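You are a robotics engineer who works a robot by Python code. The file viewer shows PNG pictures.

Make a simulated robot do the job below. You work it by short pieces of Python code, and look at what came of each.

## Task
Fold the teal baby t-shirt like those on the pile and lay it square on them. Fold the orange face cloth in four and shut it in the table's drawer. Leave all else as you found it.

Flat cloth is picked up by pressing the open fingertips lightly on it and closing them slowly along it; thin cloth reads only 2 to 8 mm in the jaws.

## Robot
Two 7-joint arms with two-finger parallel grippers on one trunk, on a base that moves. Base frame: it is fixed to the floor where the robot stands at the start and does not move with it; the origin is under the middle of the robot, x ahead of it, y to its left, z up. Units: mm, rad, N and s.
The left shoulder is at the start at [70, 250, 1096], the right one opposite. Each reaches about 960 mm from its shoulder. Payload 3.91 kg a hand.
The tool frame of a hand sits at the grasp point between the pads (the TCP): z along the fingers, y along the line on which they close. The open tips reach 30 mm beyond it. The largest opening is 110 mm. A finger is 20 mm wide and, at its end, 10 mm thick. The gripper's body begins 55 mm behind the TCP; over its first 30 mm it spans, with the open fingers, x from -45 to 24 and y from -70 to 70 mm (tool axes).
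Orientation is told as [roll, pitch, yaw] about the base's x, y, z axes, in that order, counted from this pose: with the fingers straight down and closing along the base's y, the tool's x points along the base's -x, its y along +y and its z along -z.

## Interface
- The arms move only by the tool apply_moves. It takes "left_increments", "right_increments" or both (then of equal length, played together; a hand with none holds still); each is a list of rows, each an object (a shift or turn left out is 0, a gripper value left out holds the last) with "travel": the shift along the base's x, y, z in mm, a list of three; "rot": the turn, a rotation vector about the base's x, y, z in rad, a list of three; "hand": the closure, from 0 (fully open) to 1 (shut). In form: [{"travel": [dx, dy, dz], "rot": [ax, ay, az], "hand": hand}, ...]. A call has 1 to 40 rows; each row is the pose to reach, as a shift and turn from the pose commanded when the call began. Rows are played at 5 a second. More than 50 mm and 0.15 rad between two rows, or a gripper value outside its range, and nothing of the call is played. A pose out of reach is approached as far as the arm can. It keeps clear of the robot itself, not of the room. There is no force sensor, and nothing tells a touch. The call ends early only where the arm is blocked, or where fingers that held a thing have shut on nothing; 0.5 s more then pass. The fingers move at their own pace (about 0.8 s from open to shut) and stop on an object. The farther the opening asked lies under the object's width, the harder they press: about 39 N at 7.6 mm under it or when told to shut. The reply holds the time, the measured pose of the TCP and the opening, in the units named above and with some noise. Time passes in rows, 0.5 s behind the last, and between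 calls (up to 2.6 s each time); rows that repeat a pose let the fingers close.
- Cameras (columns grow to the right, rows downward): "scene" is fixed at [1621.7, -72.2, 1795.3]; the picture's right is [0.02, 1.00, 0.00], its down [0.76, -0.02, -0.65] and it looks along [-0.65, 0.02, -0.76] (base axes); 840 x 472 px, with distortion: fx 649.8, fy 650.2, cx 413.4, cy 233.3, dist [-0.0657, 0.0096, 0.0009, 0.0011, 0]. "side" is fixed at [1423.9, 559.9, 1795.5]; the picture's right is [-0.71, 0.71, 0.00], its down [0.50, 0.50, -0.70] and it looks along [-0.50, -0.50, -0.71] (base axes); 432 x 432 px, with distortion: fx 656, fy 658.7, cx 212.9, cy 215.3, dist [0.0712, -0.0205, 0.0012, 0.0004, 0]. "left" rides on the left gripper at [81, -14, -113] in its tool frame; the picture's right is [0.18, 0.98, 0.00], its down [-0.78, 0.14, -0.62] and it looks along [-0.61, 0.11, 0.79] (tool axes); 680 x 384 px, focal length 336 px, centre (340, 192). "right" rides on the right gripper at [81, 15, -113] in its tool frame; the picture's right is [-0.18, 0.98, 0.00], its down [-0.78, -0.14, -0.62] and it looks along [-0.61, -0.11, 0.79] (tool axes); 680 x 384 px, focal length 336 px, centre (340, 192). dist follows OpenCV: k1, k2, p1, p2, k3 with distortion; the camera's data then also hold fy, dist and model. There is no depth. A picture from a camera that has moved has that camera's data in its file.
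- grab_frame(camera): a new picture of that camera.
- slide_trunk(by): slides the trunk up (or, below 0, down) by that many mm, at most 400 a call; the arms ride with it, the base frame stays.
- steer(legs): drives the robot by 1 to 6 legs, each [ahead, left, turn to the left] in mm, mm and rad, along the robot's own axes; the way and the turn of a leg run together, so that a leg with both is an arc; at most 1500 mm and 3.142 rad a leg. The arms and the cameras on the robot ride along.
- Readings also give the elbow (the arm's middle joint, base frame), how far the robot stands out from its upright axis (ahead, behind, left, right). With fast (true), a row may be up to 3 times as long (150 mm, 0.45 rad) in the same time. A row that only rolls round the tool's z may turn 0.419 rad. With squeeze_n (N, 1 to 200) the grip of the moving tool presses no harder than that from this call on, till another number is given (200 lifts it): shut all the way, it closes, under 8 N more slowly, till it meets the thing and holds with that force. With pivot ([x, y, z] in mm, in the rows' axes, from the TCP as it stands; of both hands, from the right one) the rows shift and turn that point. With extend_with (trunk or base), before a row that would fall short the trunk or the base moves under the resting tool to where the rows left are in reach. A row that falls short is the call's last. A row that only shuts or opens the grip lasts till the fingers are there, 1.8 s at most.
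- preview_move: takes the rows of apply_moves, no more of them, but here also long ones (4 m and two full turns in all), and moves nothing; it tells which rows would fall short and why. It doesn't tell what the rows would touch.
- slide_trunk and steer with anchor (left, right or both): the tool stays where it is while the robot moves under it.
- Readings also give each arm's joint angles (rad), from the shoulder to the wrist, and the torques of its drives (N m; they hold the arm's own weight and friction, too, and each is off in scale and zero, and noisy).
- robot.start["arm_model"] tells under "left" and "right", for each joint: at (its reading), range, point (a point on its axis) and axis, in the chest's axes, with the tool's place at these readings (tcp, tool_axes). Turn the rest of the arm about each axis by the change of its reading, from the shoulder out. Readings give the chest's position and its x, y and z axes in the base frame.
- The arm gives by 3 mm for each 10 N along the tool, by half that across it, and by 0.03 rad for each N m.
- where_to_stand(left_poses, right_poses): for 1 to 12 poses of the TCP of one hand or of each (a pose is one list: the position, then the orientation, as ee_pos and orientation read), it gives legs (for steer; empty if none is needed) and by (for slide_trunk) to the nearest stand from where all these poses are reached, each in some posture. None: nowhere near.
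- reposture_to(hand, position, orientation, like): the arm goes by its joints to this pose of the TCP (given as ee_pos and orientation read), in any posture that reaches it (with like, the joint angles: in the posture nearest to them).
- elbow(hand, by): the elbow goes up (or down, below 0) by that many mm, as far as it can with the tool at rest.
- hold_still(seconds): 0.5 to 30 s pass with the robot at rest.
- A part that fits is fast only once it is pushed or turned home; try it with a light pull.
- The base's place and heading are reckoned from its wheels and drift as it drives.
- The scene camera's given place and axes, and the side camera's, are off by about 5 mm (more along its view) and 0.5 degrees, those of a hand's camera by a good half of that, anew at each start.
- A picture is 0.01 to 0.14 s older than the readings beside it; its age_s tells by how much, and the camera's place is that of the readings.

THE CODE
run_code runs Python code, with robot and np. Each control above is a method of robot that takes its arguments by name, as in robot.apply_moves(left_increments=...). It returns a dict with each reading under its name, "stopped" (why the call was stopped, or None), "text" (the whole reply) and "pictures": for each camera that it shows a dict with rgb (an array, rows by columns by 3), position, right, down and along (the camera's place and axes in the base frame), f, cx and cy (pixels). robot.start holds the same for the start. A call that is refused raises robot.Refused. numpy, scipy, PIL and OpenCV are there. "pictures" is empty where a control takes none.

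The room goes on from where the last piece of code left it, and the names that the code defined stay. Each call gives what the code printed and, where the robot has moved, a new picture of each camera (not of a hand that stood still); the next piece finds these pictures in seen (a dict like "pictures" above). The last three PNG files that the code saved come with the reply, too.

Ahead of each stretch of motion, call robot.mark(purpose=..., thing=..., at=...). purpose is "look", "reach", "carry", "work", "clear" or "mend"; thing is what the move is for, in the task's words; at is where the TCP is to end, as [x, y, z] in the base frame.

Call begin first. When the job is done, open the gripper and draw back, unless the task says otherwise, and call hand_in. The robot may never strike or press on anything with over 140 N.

Request:
begin()

```text
The code runs in /workdir/runs/start0.
time: 0.0
left_ee_pos: [544.2, 124.3, 965.9]
left_orientation: [-0.002, 0.0, -0.009]
left_width: 109.9
left_joint angles: [1.587, 0.621, -1.426, 1.869, 1.627, -1.71, 1.244]
left_joint torques: [23.7, -0.34, 8.96, -1.87, 0.0, 0.04, 0.11]
left_elbow: [407.0, 467.1, 1104.0]
right_ee_pos: [448.6, -219.3, 995.5]
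right_orientation: [-0.002, -0.002, 0.004]
right_width: 109.9
right_joint angles: [1.688, 0.944, -1.428, 2.199, -1.379, 1.723, -1.869]
right_joint torques: [16.93, -1.04, 8.46, -1.04, 0.03, 0.03, 0.0]
right_elbow: [319.0, -562.0, 1128.0]
trunk travel left (down, up): [-531.0, 409.0]
robot x, y, heading: [0.0, -0.9, -0.001]
stands out: [590.0, 290.0, 540.0, 640.0]
chest position: [4.3, -0.4, 1095.6]
chest axes: [[1.0, 0.0, -0.0038], [0.0, 1.0, 0.0004], [0.0038, -0.0004, 1.0]]
at 0 s; pictures: scene, right, left, side
```

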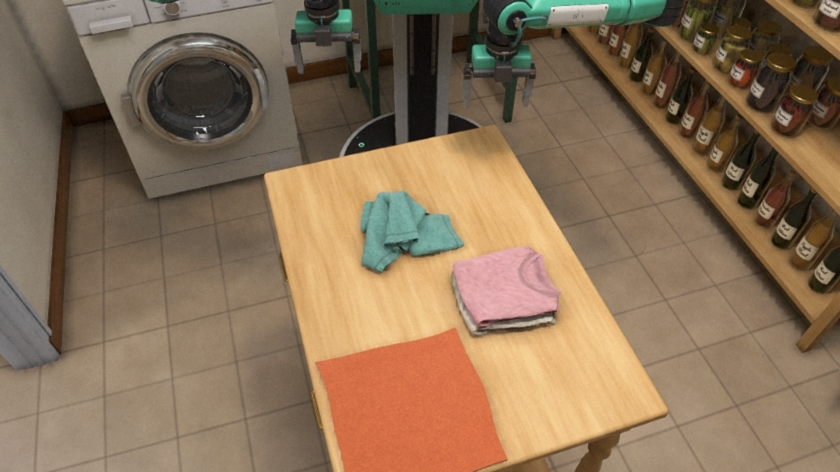

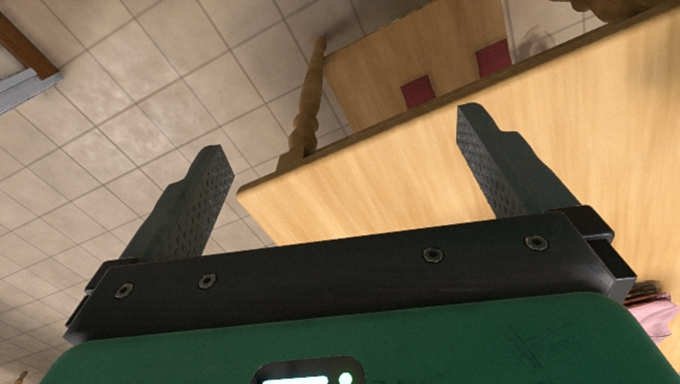

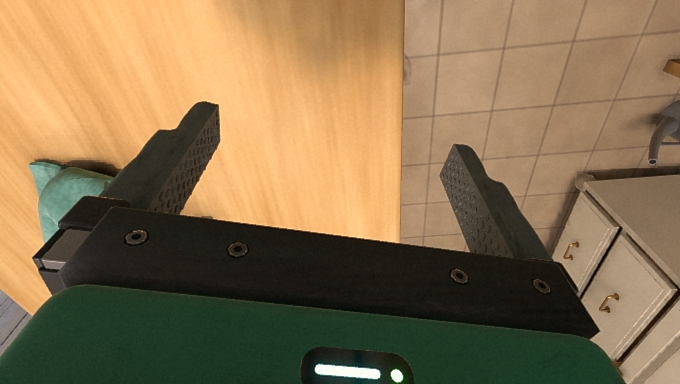

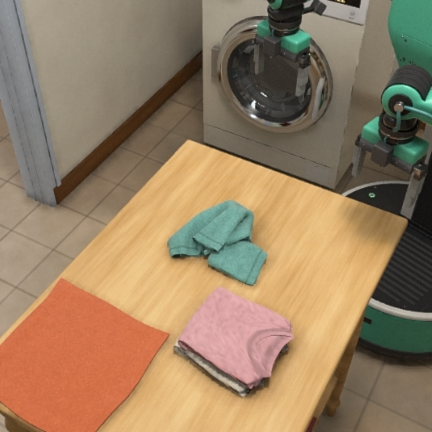

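```python
import numpy as np, cv2, json
from PIL import Image
S=robot.start
print(S.keys())
for k,p in S['pictures'].items():
    print(k,{kk:(vv if kk!='rgb' else vv.shape) for kk,vv in p.items()})
print(S['arm_model'])
print([m for m in dir(robot) if not m.startswith('_')])
def save(img,name,scale=1,crop=None):
    a=np.asarray(img)
    if crop: a=a[crop[1]:crop[3],crop[0]:crop[2]]
    if scale!=1: a=cv2.resize(a,None,fx=scale,fy=scale,interpolation=cv2.INTER_CUBIC)
    Image.fromarray(a).save(name)
save(S['pictures']['scene']['rgb'],'a.png',3,(240,110,690,472))
save(S['pictures']['side']['rgb'],'b.png',3,(0,110,432,432))
```

```text
dict_keys(['stopped', 'text', 'time', 'left_ee_pos', 'left_orientation', 'left_width', 'left_joint angles', 'left_joint torques', 'left_elbow', 'right_ee_pos', 'right_orientation', 'right_width', 'right_joint angles', 'right_joint torques', 'right_elbow', 'trunk travel left (down, up)', 'robot x, y, heading', 'stands out', 'chest position', 'chest axes', 'pictures', 'arm_model'])
scene {'position': array([1621.7,  -72.2, 1795.3]), 'right': array([0.0235, 0.9997, 0.    ]), 'down': array([ 0.7621, -0.0179, -0.6472]), 'along': array([-0.647 ,  0.0152, -0.7623]), 'f': 649.8, 'cx': 413.4, 'cy': 233.3, 'fy': 650.2, 'dist': array([-0.0657,  0.0096,  0.0009,  0.0011,  0.    ]), 'model': 'radial', 'age_s': 0.092, 'rgb': (472, 840, 3)}
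right {'position': array([ 367. , -204.9, 1107.1]), 'right': array([ 1.757e-01,  9.845e-01, -8.000e-04]), 'down': array([ 0.7744, -0.1377,  0.6175]), 'along': array([ 0.6078, -0.1091, -0.7865]), 'f': 335.6, 'cx': 340.0, 'cy': 192.0, 'age_s': 0.084, 'rgb': (384, 680, 3)}
left {'position': array([ 463.1,  110.6, 1078.2]), 'right': array([-0.1689,  0.9856, -0.0023]), 'down': array([0.7758, 0.1344, 0.6165]), 'along': array([ 0.6079,  0.1024, -0.7874]), 'f': 335.6, 'cx': 340.0, 'cy': 192.0, 'age_s': 0.091, 'rgb': (384, 680, 3)}
side {'position': array([1423.9,  559.9, 1795.5]), 'right': array([-0.7091,  0.7051,  0.    ]), 'down': array([ 0.5002,  0.503 , -0.7048]), 'along': array([-0.497 , -0.4998, -0.7094]), 'f': 656.0, 'cx': 212.9, 'cy': 215.3, 'fy': 658.7, 'dist': array([ 0.0712, -0.0205,  0.0012,  0.0004,  0.    ]), 'model': 'radial', 'age_s': 0.093, 'rgb': (432, 432, 3)}
{'left': {'at': [1.5872, 0.62151, -1.42611, 1.86977, 1.62595, -1.71007, 1.24425], 'range': [[-1.15192, 2.96706], [-0.40143, 2.56563], [-2.56563, 2.56563], [0.03491, 2.51327], [-2.86234, 2.86234], [-2.00713, 2.00713], [-3.00197, 3.00197]], 'point': [[65.8, 174.8, 0.5], [65.8, 250.4, 0.5], [163.4, 320.3, 2.4], [402.4, 467.3, 10.1], [457.8, 362.3, 28.4], [535.4, 125.8, 64.7], [535.9, 125.6, 9.8]], 'axis': [[0.0, -1.0, 0.0004], [-0.0201, 0.0004, 0.9998], [-0.8128, -0.5823, -0.0161], [0.1039, -0.1177, -0.9876], [-0.3084, 0.9402, -0.1445], [-0.9499, -0.3126, -0.0068], [-0.0083, 0.0033, 1.0]], 'slides': [False, False, False, False, False, False, False], 'tcp': [537.0, 125.2, -125.2], 'tool_axes': [[-0.9999, 0.0087, -0.0083], [0.0087, 1.0, -0.0032], [0.0083, -0.0033, -1.0]]}, 'right': {'at': [1.68756, 0.9437, -1.42681, 2.19946, -1.37916, 1.72264, -1.86995], 'range': [[-1.15192, 2.96706], [-0.40143, 2.56563], [-2.56563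, 2.56563], [0.03491, 2.51327], [-2.86234, 2.86234], [-2.00713, 2.00713], [-3.00197, 3.00197]], 'point': [[65.8, -174.0, 0.7], [65.8, -249.6, 0.7], [135.7, -346.7, 9.2], [314.4, -561.8, 33.8], [366.9, -456.1, 55.7], [439.1, -218.1, 93.7], [439.6, -218.2, 38.7]], 'axis': [[0.0, -1.0, 0.0004], [0.1203, -0.0004, -0.9927], [0.5825, -0.8097, 0.0709], [-0.2344, -0.0838, 0.9685], [0.2869, 0.946, 0.1512], [-0.9565, 0.2916, -0.0095], [0.0091, -0.0028, -1.0]], 'slides': [False, False, False, False, False, False, False], 'tcp': [440.8, -218.6, -96.3], 'tool_axes': [[-1.0, -0.0033, -0.0091], [-0.0033, 1.0, -0.0028], [0.0091, -0.0028, -1.0]]}}
['Refused', 'start']
at 0 s; pictures: a.png, b.png
```

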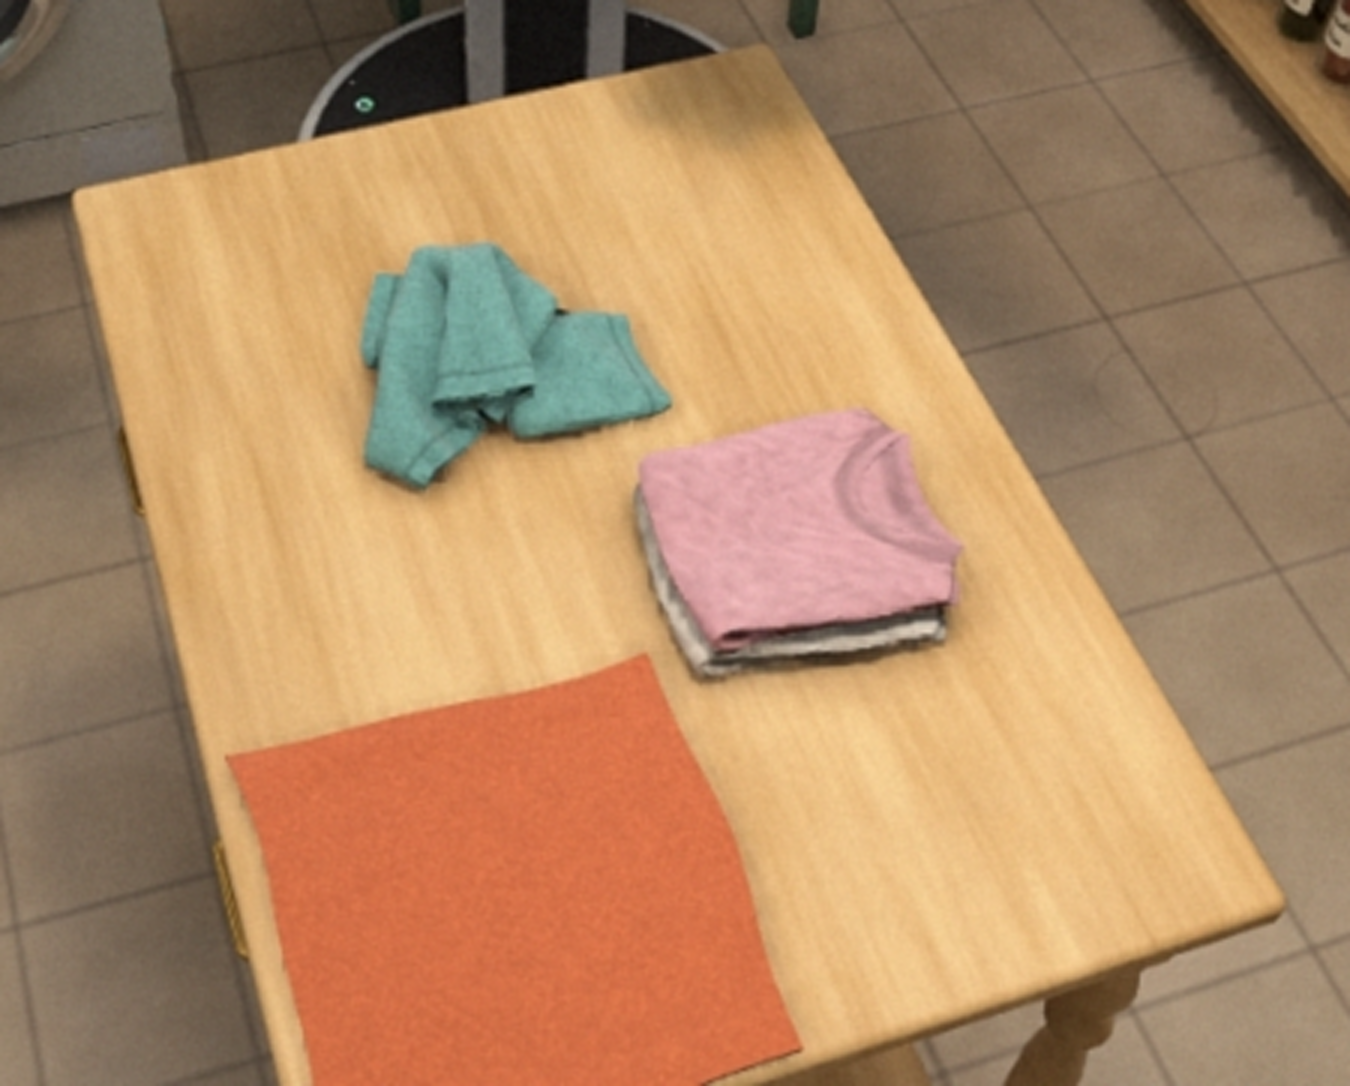

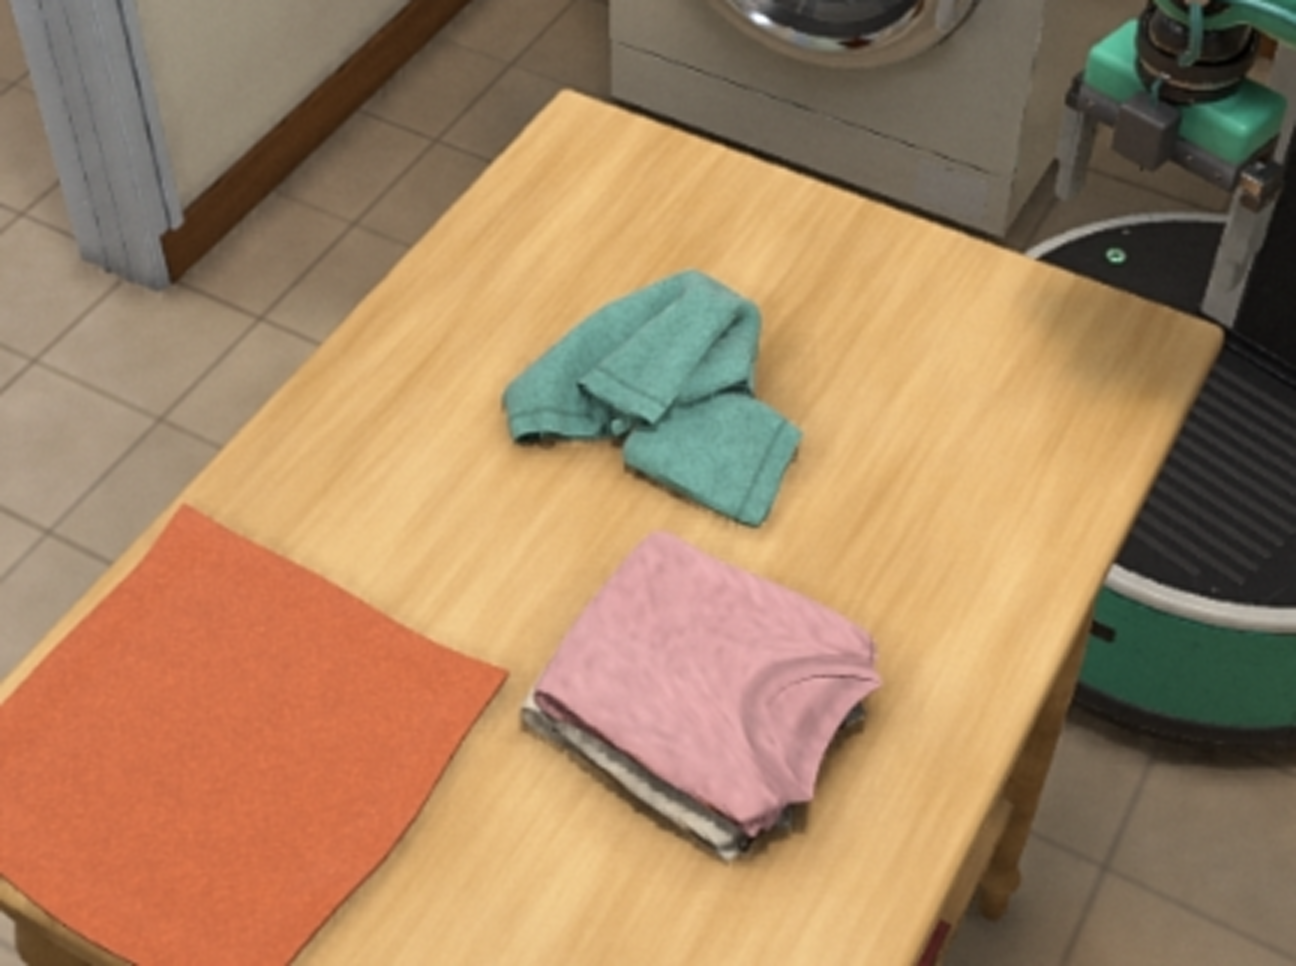

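```python
def ray(p,u,v):
    fx=p['f'];fy=p.get('fy',fx)
    if 'dist' in p:
        K=np.array([[fx,0,p['cx']],[0,fy,p['cy']],[0,0,1]])
        x,y=cv2.undistortPoints(np.array([[[u,v]]],float),K,np.array(p['dist'],float))[0,0]
    else:
        x=(u-p['cx'])/fx;y=(v-p['cy'])/fy
    d=np.array(p['right'])*x+np.array(p['down'])*y+np.array(p['along'])
    return np.array(p['position'],float),d/np.linalg.norm(d)
def onz(p,u,v,z):
    o,d=ray(p,u,v);return o+d*(z-o[2])/d[2]
def tri(*obs):
    A=np.zeros((3,3));b=np.zeros(3);R=[]
    for p,u,v in obs:
        o,d=ray(p,u,v);M=np.eye(3)-np.outer(d,d);A+=M;b+=M@o;R.append((o,M))
    X=np.linalg.solve(A,b)
    return X.round(1),[round(float(np.linalg.norm(M@(X-o))),1) for o,M in R]
def proj(p,X):
    X=np.asarray(X,float);d=X-np.array(p['position'])
    z=d@np.array(p['along']);x=d@np.array(p['right'])/z;y=d@np.array(p['down'])/z
    if 'dist' in p:
        k1,k2,p1,p2,k3=p['dist'];r2=x*x+y*y;f=1+k1*r2+k2*r2*r2+k3*r2**3
        x,y=x*f+2*p1*x*y+p2*(r2+2*x*x),y*f+p1*(r2+2*y*y)+2*p2*x*y
    u=x*p['f']+p['cx'];v=y*p.get('fy',p['f'])+p['cy']
    u=np.where(z>0,u,-1e4)
    return np.stack([u,v],-1)
sc=S['pictures']['scene'];sd=S['pictures']['side']
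def A_(u,v): return (sc,240+(u+.5)/3-.5,110+(v+.5)/3-.5)
def B_(u,v): return (sd,(u+.5)/3-.5,110+(v+.5)/3-.5)
for n,a,b in [('A',(72,192),(565,88)),('B',(768,42),(1226,328)),('cloth1',(227,756),(184,505)),('cloth2',(647,653),(508,671)),('sleeve',(670,404),(762,525)),('sleeve2',(626,315),(801,432)),('pinkneck',(962,547),(812,798)),('pinkneck2',(907,433),(880,682)),('pinkcorner',(717,637),(535,695)),('t',(436,402),(579,384)),('t2',(533,386),(657,422)),('pilebottom',(700,678),(522,722))]:
    print(n,tri(A_(*a),B_(*b)))
```

```text
A (array([ 573.3, -383.6,  779.9]), [2.8, 2.8])
B (array([427.7, 152. , 786.7]), [0.2, 0.2])
cloth1 (array([1058.1, -230.1,  795.9]), [2.7, 2.7])
cloth2 (array([997.3,  17. , 800.9]), [2.4, 2.4])
sleeve (array([801.6,  45.6, 794.5]), [1.5, 1.5])
sleeve2 (array([736.1,  19.4, 811.2]), [1.8, 1.8])
pinkneck (array([943.2, 211.6, 825.4]), [1.6, 1.6])
pinkneck2 (array([859.2, 190.2, 830.1]), [0.4, 0.4])
pinkcorner (array([1008.6,   56. ,  831.5]), [0.6, 0.6])
t (array([ 817.5, -109. ,  821.2]), [2.0, 2.0])
t2 (array([806.7, -46. , 823.6]), [2.6, 2.6])
pilebottom (array([1013.9,   47.6,  797.9]), [2.1, 2.1])
at 0 s; pictures: none, as the robot has not moved
```

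```python
def topview(p,z,xr=(350,1450),yr=(-550,500),s=1.0,grid=100):
    # image: up = +x, left=+y
    xs=np.arange(xr[1],xr[0],-1/s);ys=np.arange(yr[1],yr[0],-1/s)
    X,Y=np.meshgrid(xs,ys,indexing='ij')
    uv=proj(p,np.stack([X,Y,np.full_like(X,z)],-1)).astype(np.float32)
    im=cv2.remap(np.ascontiguousarray(p['rgb']),uv[...,0],uv[...,1],cv2.INTER_CUBIC)
    if grid:
        ov=im.copy()
        for x in range(int(np.ceil(xr[0]/grid)*grid),int(xr[1]),grid):
            r=int((xr[1]-x)*s);cv2.line(ov,(0,r),(im.shape[1],r),(0,0,255),1);cv2.putText(im,str(x),(2,r-2),0,0.4,(255,255,255),1);cv2.putText(ov,str(x),(2,r-2),0,0.4,(255,255,255),1)
        for y in range(int(np.ceil(yr[0]/grid)*grid),int(yr[1]),grid):
            c=int((yr[1]-y)*s);cv2.line(ov,(c,0),(c,im.shape[0]),(0,0,255),1);cv2.putText(im,str(y),(c+2,12),0,0.4,(255,255,255),1);cv2.putText(ov,str(y),(c+2,12),0,0.4,(255,255,255),1)
        im=cv2.addWeighted(im,.7,ov,.3,0)
    return im
save(topview(sc,790),'a.png');save(topview(sd,790),'b.png')
for n,(u,v) in dict(A=(264,174),B=(496,124),C=(668,412),h1a=(281,253),h1b=(286,281),h2a=(312,391),h2b=(321,428)).items(): print(n,onz(sc,u,v,790).round())
L=S['pictures']['left'];R=S['pictures']['right']
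print(tri((R,237,196),A_(72,192)),tri((R,237,196),B_(565,88)))
save(R['rgb'],'c.png',2)
```

```text
A [ 589. -378.  790.]
B [433. 152. 790.]
C [1168.  362.  790.]
h1a [ 813. -316.  790.]
h1b [ 882. -299.  790.]
h2a [1114. -232.  790.]
h2b [1180. -212.  790.]
(array([ 593.8, -374.6,  794.2]), [3.4, 3.4]) (array([ 587.8, -366.5,  801.4]), [0.4, 0.4])
at 0 s; pictures: a.png, b.png, c.png
```

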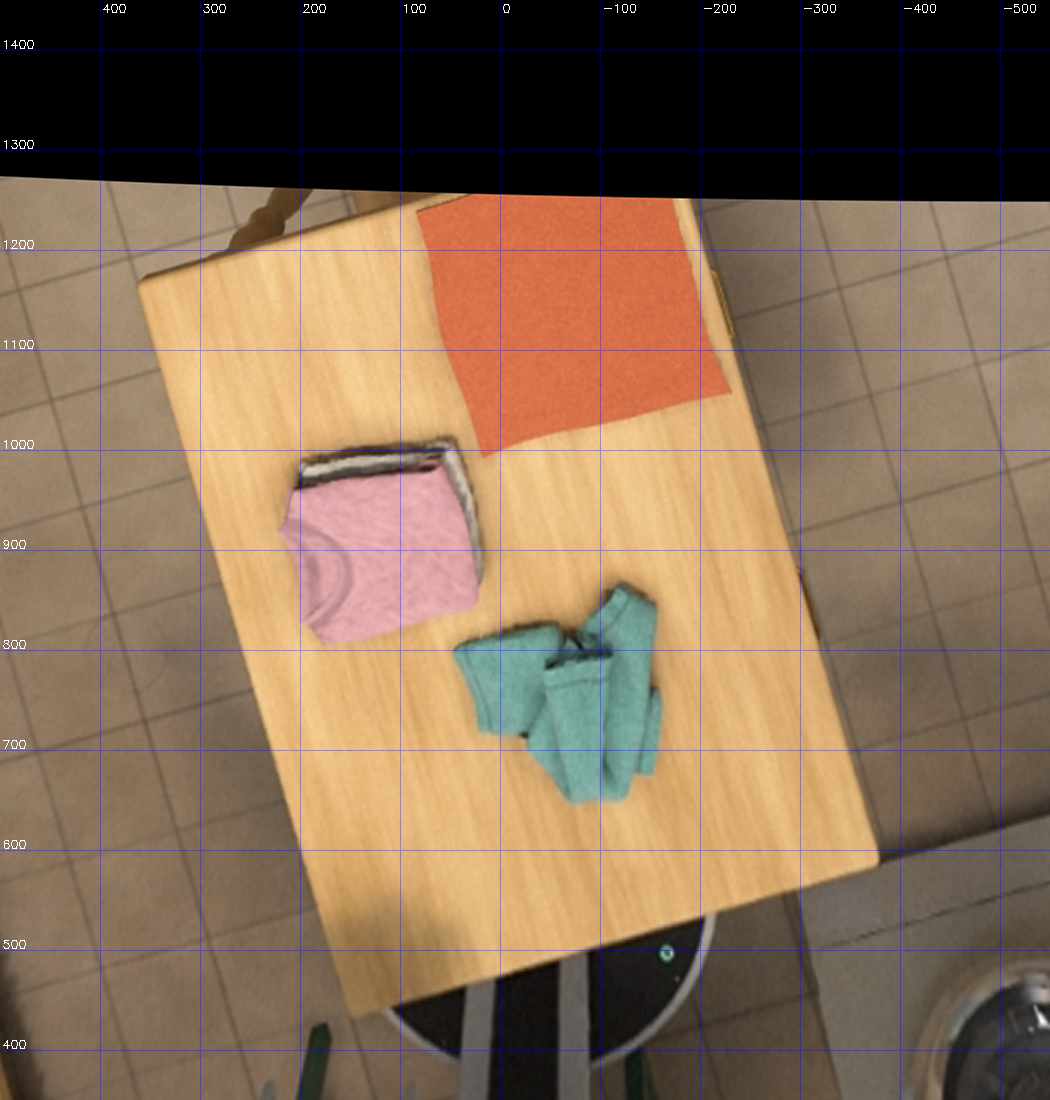

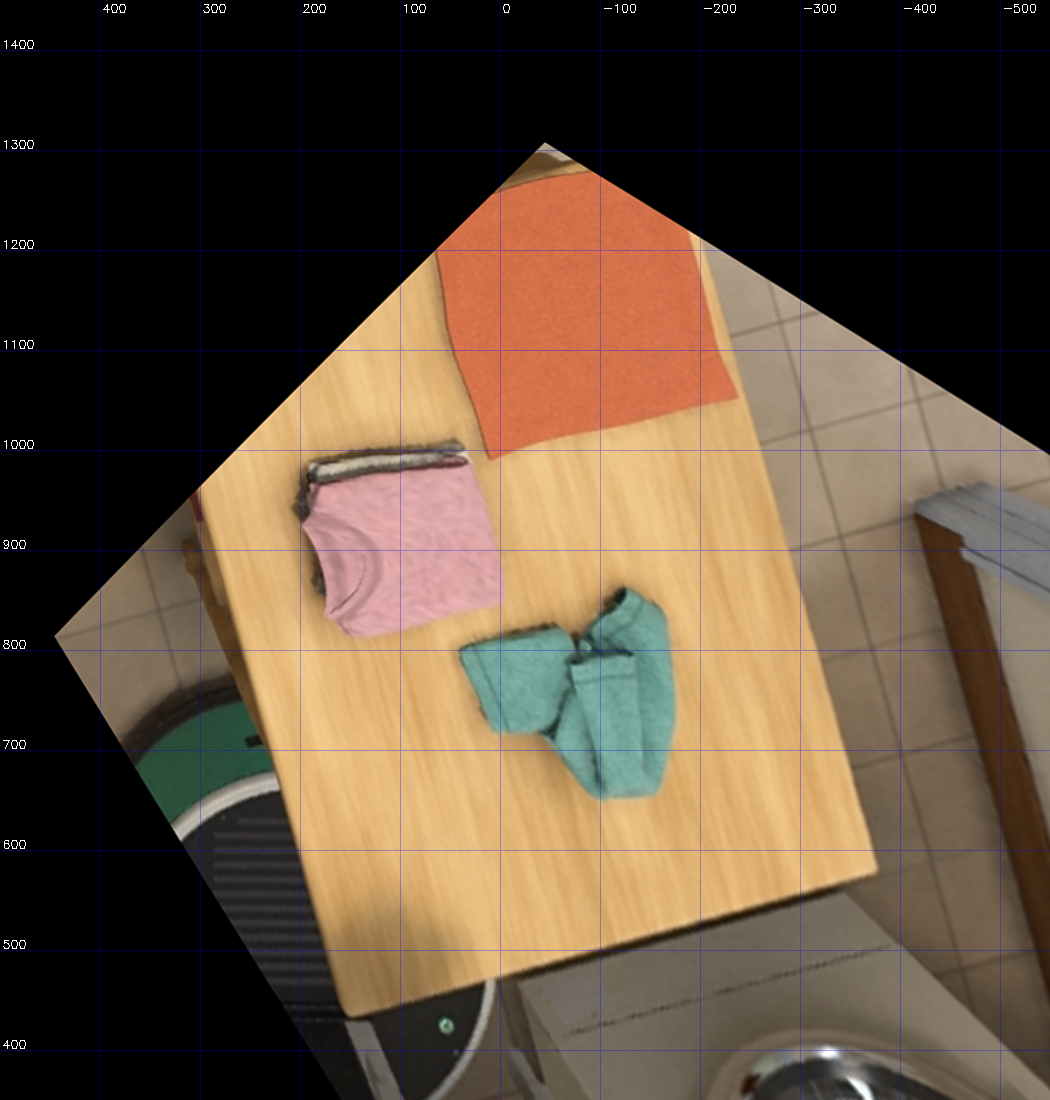

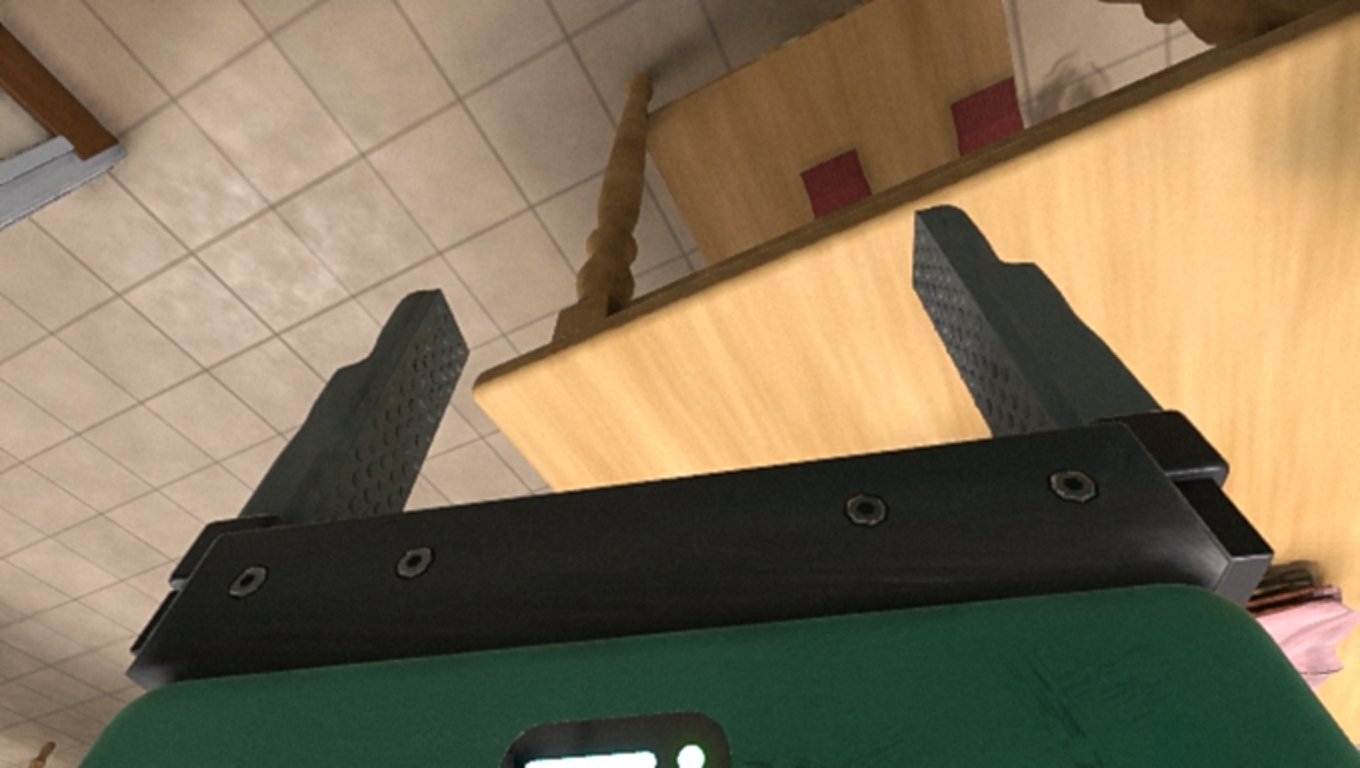

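```python
save(topview(sc,0,(-900,1300),(-1500,1500),0.45,200),'a.png')
save(topview(sd,0,(-900,1300),(-1500,1500),0.45,200),'b.png')
save(np.hstack([topview(R,0,(-300,2500),(-2000,1000),0.25,500),topview(L,0,(-300,2500),(-1000,2000),0.25,500)]),'c.png')
```

```text
at 0 s; pictures: a.png, b.png, c.png
```

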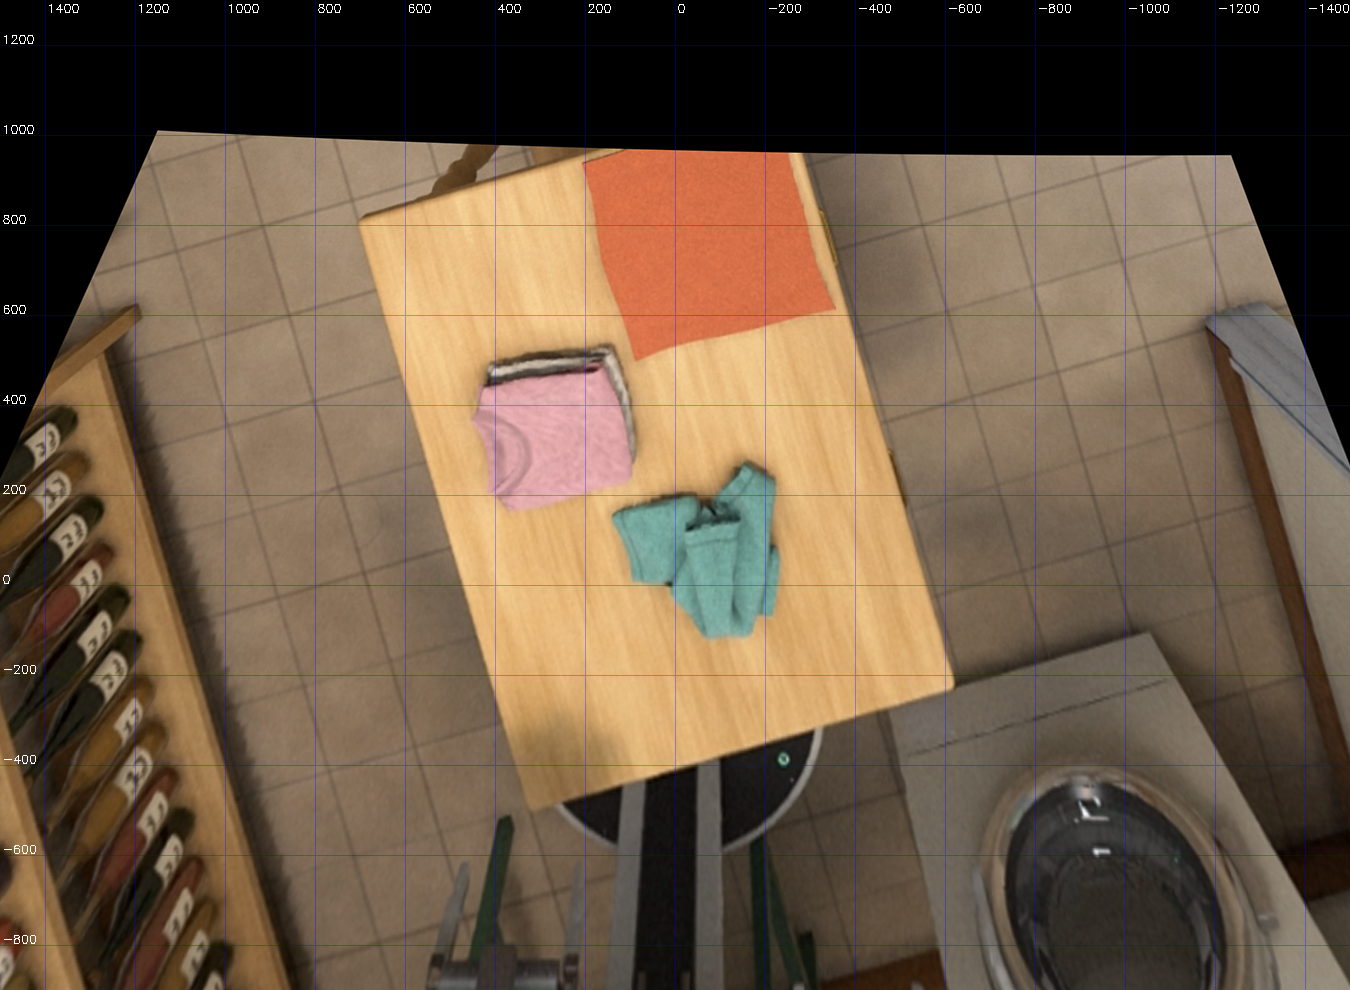

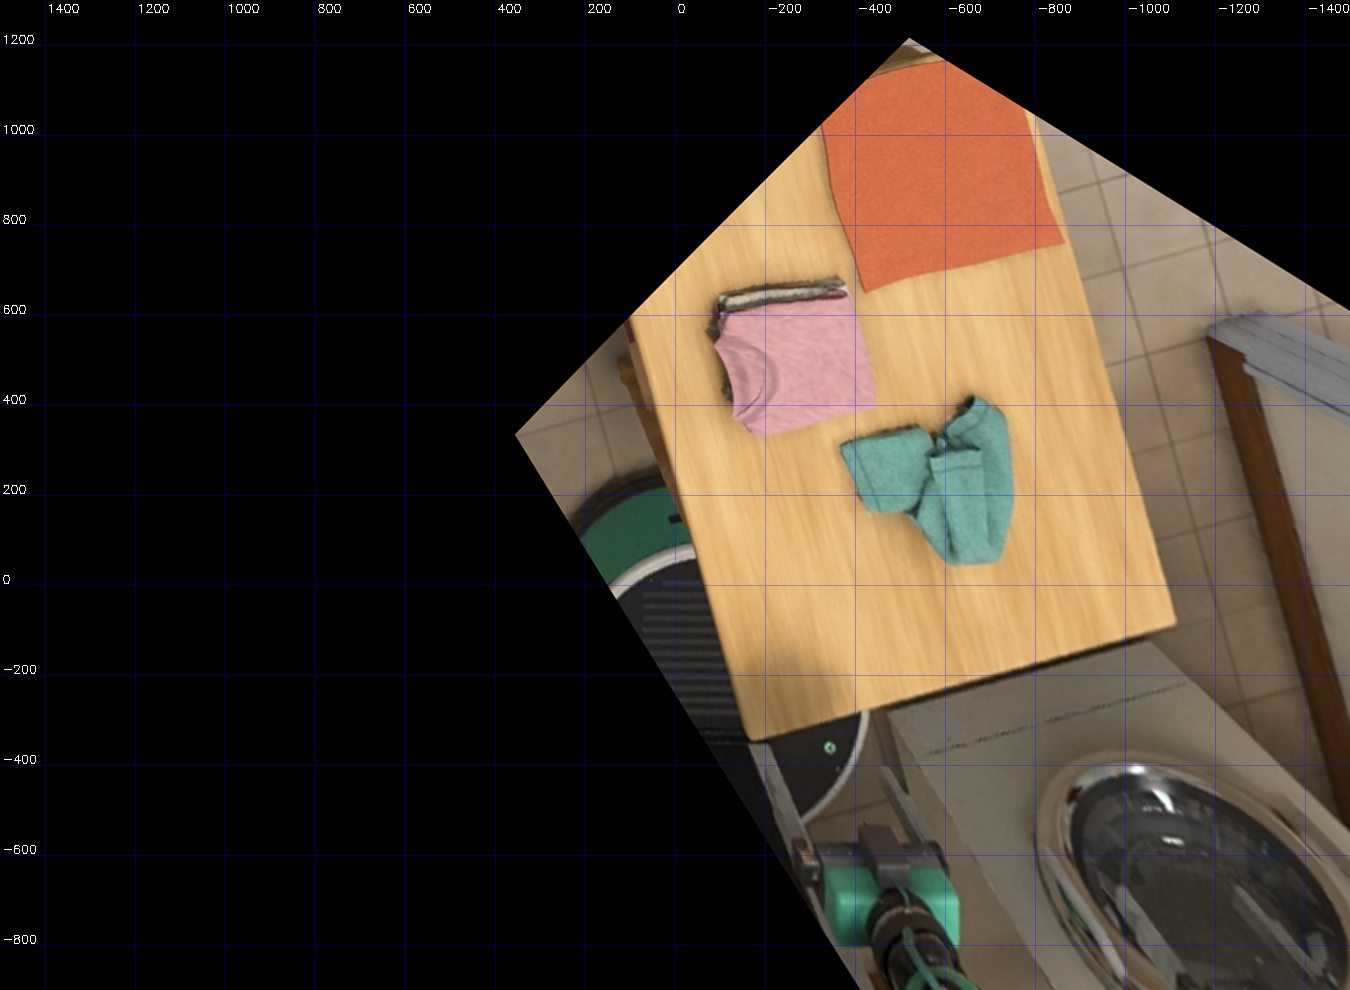

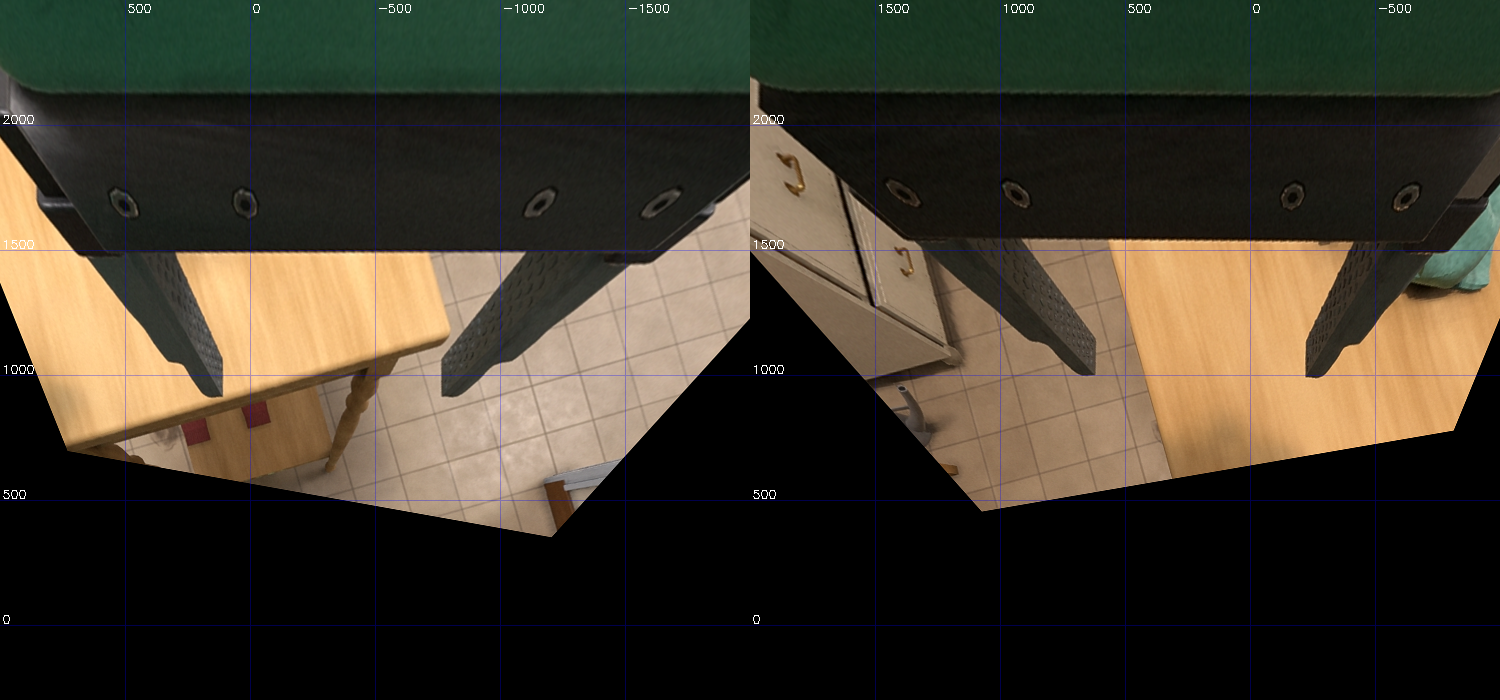

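```python
def grab(cam,n=1):
    ps=[robot.grab_frame(camera=cam)['pictures'][cam] for i in range(n)]
    p=dict(ps[-1]);p['rgb']=np.mean([q['rgb'].astype(float) for q in ps],0).round().astype(np.uint8)
    return p
def sharp(im,a=1.0,s=2):
    return cv2.addWeighted(im,1+a,cv2.GaussianBlur(im,(0,0),s),-a,0)
sc=grab('scene',8);sd=grab('side',8)
sc0,sd0=sc,sd
def crop(p,box,k): 
    return cv2.resize(p['rgb'][box[1]:box[3],box[0]:box[2]],None,fx=k,fy=k,interpolation=cv2.INTER_LANCZOS4)
save(sharp(crop(sc,(345,175,480,285),9),.8,7),'a.png')
save(sharp(crop(sd,(155,185,280,295),9),.8,7),'b.png')
save(np.hstack([sharp(crop(sc,(440,225,575,350),6),.8,5),sharp(crop(sd,(165,280,300,405),6),.8,5)]),'c.png')
```

```text
at 0 s; pictures: a.png, b.png, c.png
```

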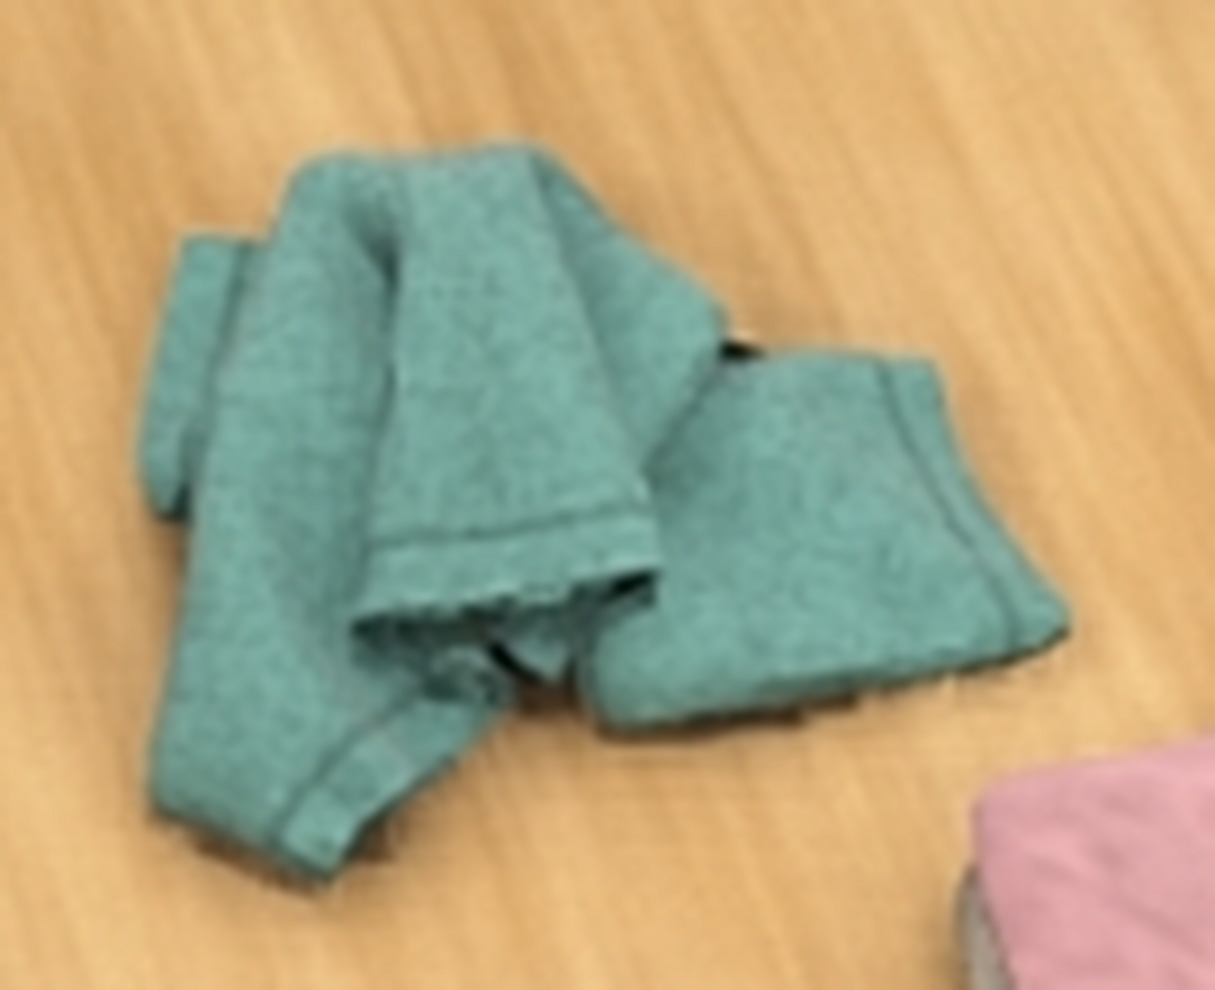

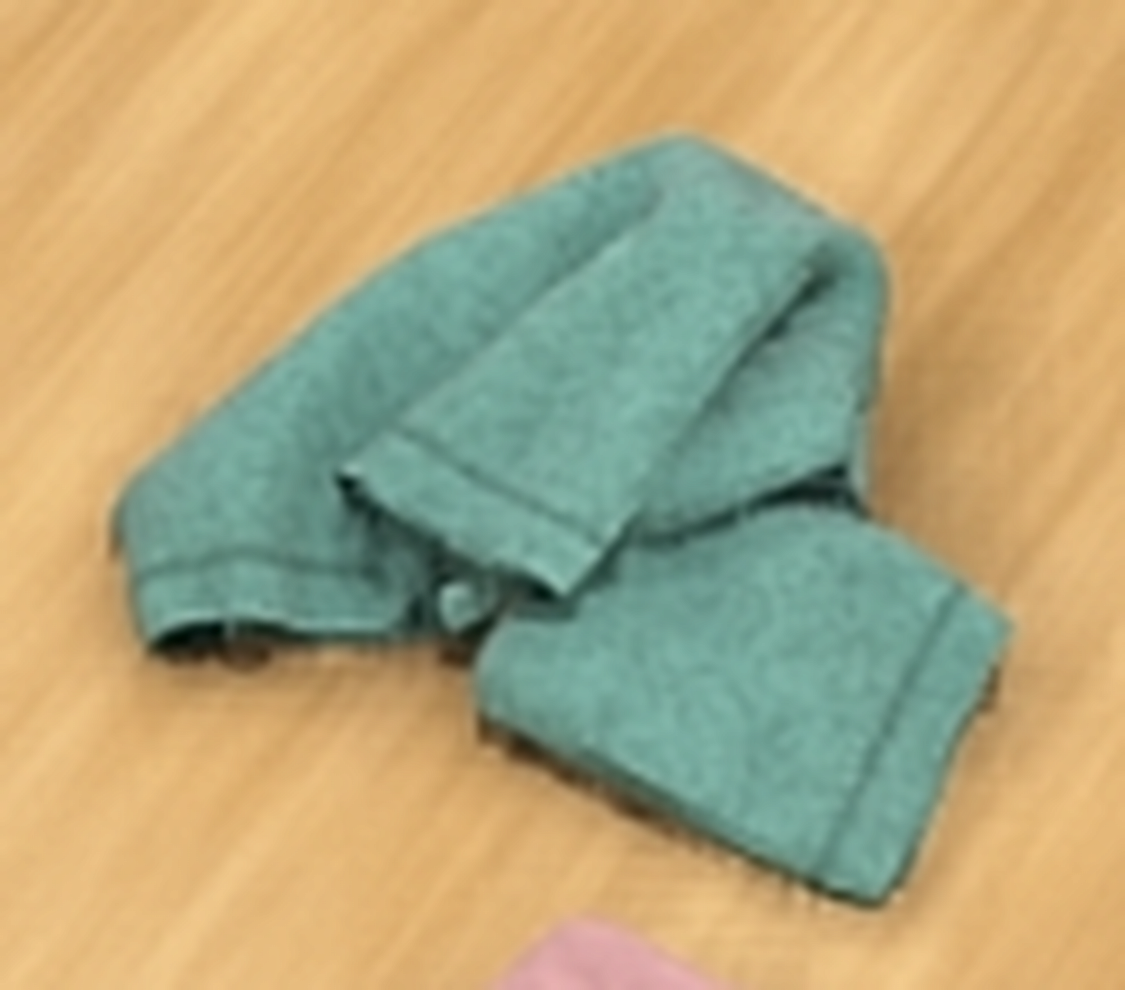

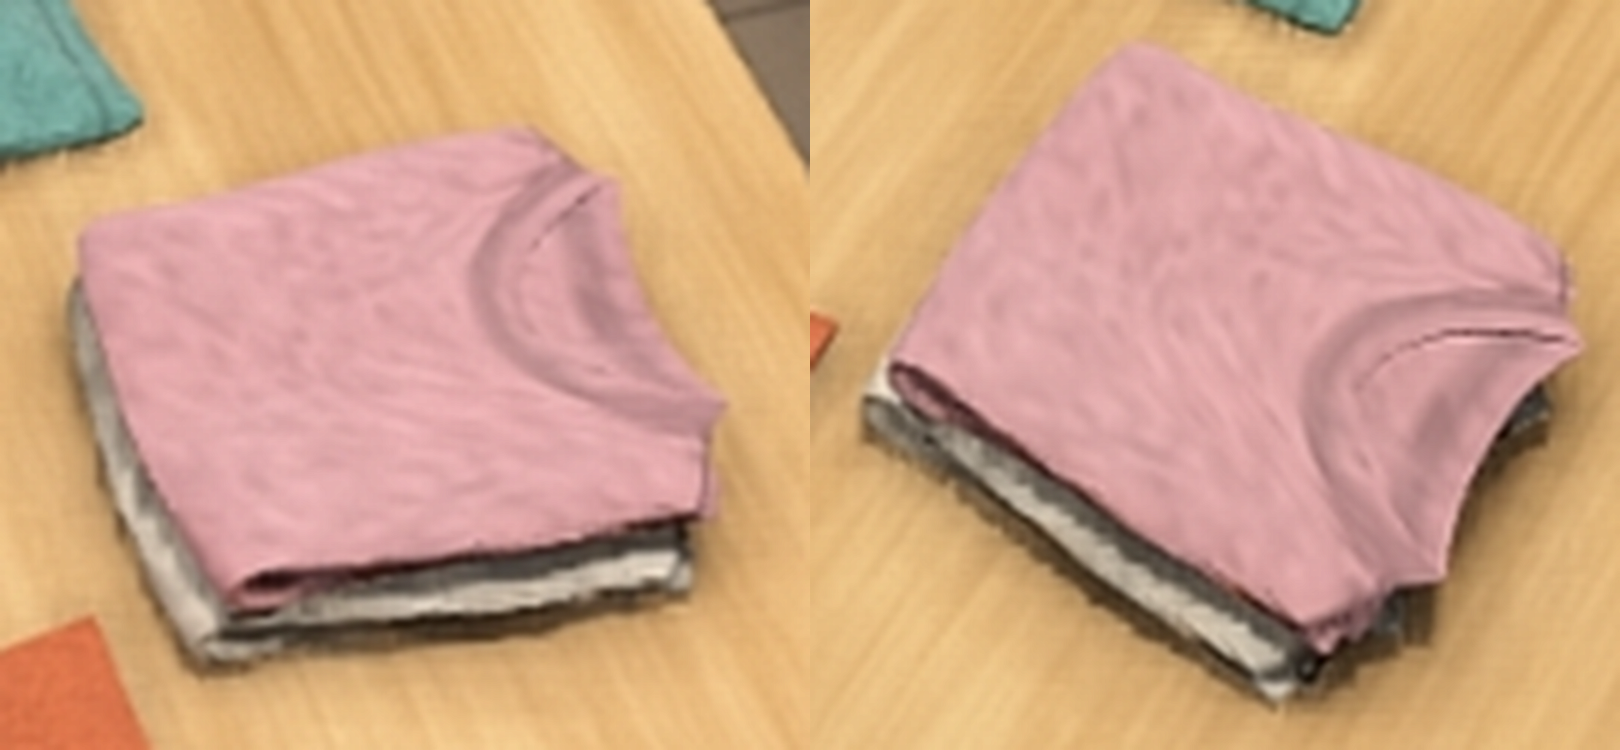

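```python
from scipy.spatial.transform import Rotation as Rot, Slerp
R0=np.diag([-1.,1,-1])
def o2R(o): return Rot.from_euler('xyz',o).as_matrix()@R0
def R2o(R): return Rot.from_matrix(R@R0).as_euler('xyz')
def leg_to(cur,tgt):
    x,y,h=cur;X,Y,H=tgt;th=H-h
    d=np.array([X-x,Y-y]);a=-(h+th/2)
    d=np.array([[np.cos(a),-np.sin(a)],[np.sin(a),np.cos(a)]])@d
    if abs(th)>1e-6: d*= (th/2)/np.sin(th/2)
    return [float(d[0]),float(d[1]),float(th)]
leg=leg_to((0,0,0),(215,-245,0.278));print(leg)
robot.mark(purpose='reach',thing='teal baby t-shirt',at=[704,23,966])
r=robot.steer(legs=[leg]);print(r['text'])
```

```text
[179.55854149566107, -273.30508216947425, 0.278]
time: 2.5
left_ee_pos: [701.6, 33.4, 965.8]
left_orientation: [-0.002, 0.002, 0.276]
left_width: 109.9
left_joint angles: [1.587, 0.621, -1.426, 1.868, 1.627, -1.71, 1.244]
left_joint torques: [23.47, 0.56, 8.57, -0.82, 0.08, -0.17, 0.27]
left_elbow: [473.0, 322.8, 1104.0]
right_ee_pos: [705.7, -323.6, 995.1]
right_orientation: [-0.001, 0.0, 0.288]
right_width: 109.9
right_joint angles: [1.688, 0.944, -1.426, 2.199, -1.379, 1.723, -1.871]
right_joint torques: [16.85, -0.63, 8.81, -0.49, 0.08, 0.01, 0.01]
right_elbow: [677.0, -688.9, 1128.0]
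trunk travel left (down, up): [-531.0, 409.0]
robot x, y, heading: [214.2, -237.4, 0.285]
stands out: [600.0, 290.0, 540.0, 640.0]
chest position: [217.8, -238.2, 1095.5]
chest axes: [[0.9598, 0.2806, -0.0041], [-0.2806, 0.9598, 0.0008], [0.0042, 0.0004, 1.0]]
at 3 s; pictures: scene, right, left, side
```

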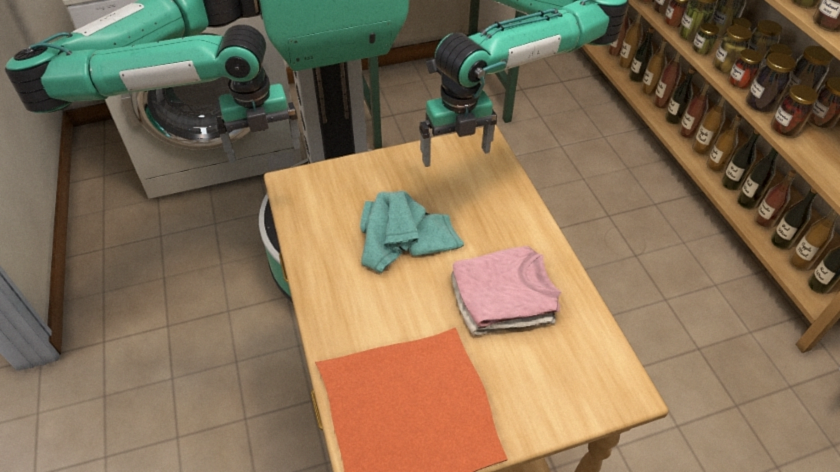

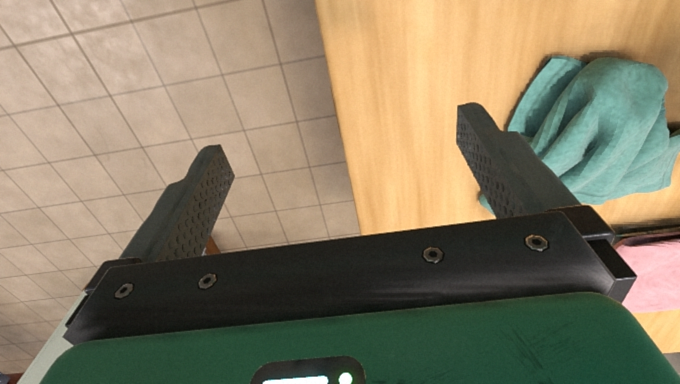

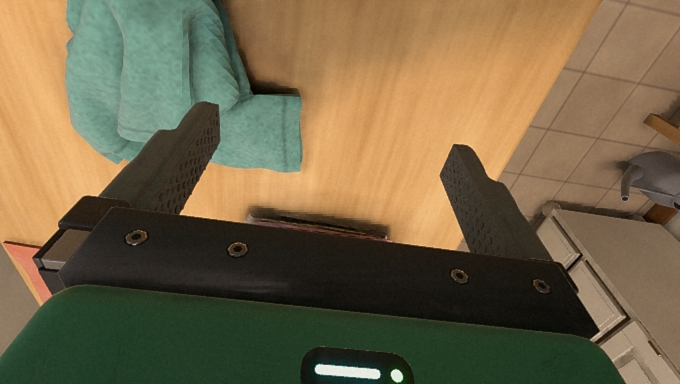

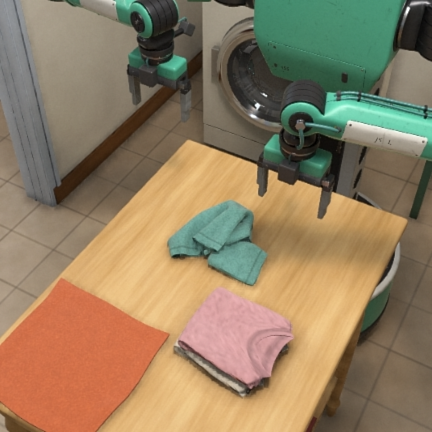

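```python
r1=r
P1={c:grab(c,6) for c in ['scene','side','left','right']}
save(sharp(crop(P1['left'],(40,0,400,260),4),.6,3),'a.png')
save(sharp(crop(P1['right'],(440,30,680,290),4),.6,3),'b.png')
def tips(r,h,w=None):
    p=np.array(r[h+'_ee_pos']);Rm=o2R(r[h+'_orientation']);w=r[h+'_width'] if w is None else w
    return np.array([p+Rm@np.array([sx*10,sy*(w/2+t),30]) for sy in(-1,1) for sx,t in((-1,0),(1,0),(1,10),(-1,10))])
def overlay(p,pts,box,k,col=(255,0,0)):
    im=crop(p,box,k).copy()
    for uv in proj(p,np.array(pts)):
        cv2.circle(im,(int(round((uv[0]+.5-box[0])*k-.5)),int(round((uv[1]+.5-box[1])*k-.5))),2,col,-1)
    return im
pts=np.vstack([tips(r,'left'),tips(r,'right')])
ims=[overlay(P1['scene'],pts,(410,110,510,180),7),overlay(P1['scene'],pts,(210,110,310,180),7),overlay(P1['side'],pts,(245,160,345,230),7),overlay(P1['side'],pts,(110,65,210,135),7)]
save(np.vstack([np.hstack(ims[:2]),np.hstack(ims[2:])]),'c.png')
```

```text
at 3 s; pictures: a.png, b.png, c.png
```

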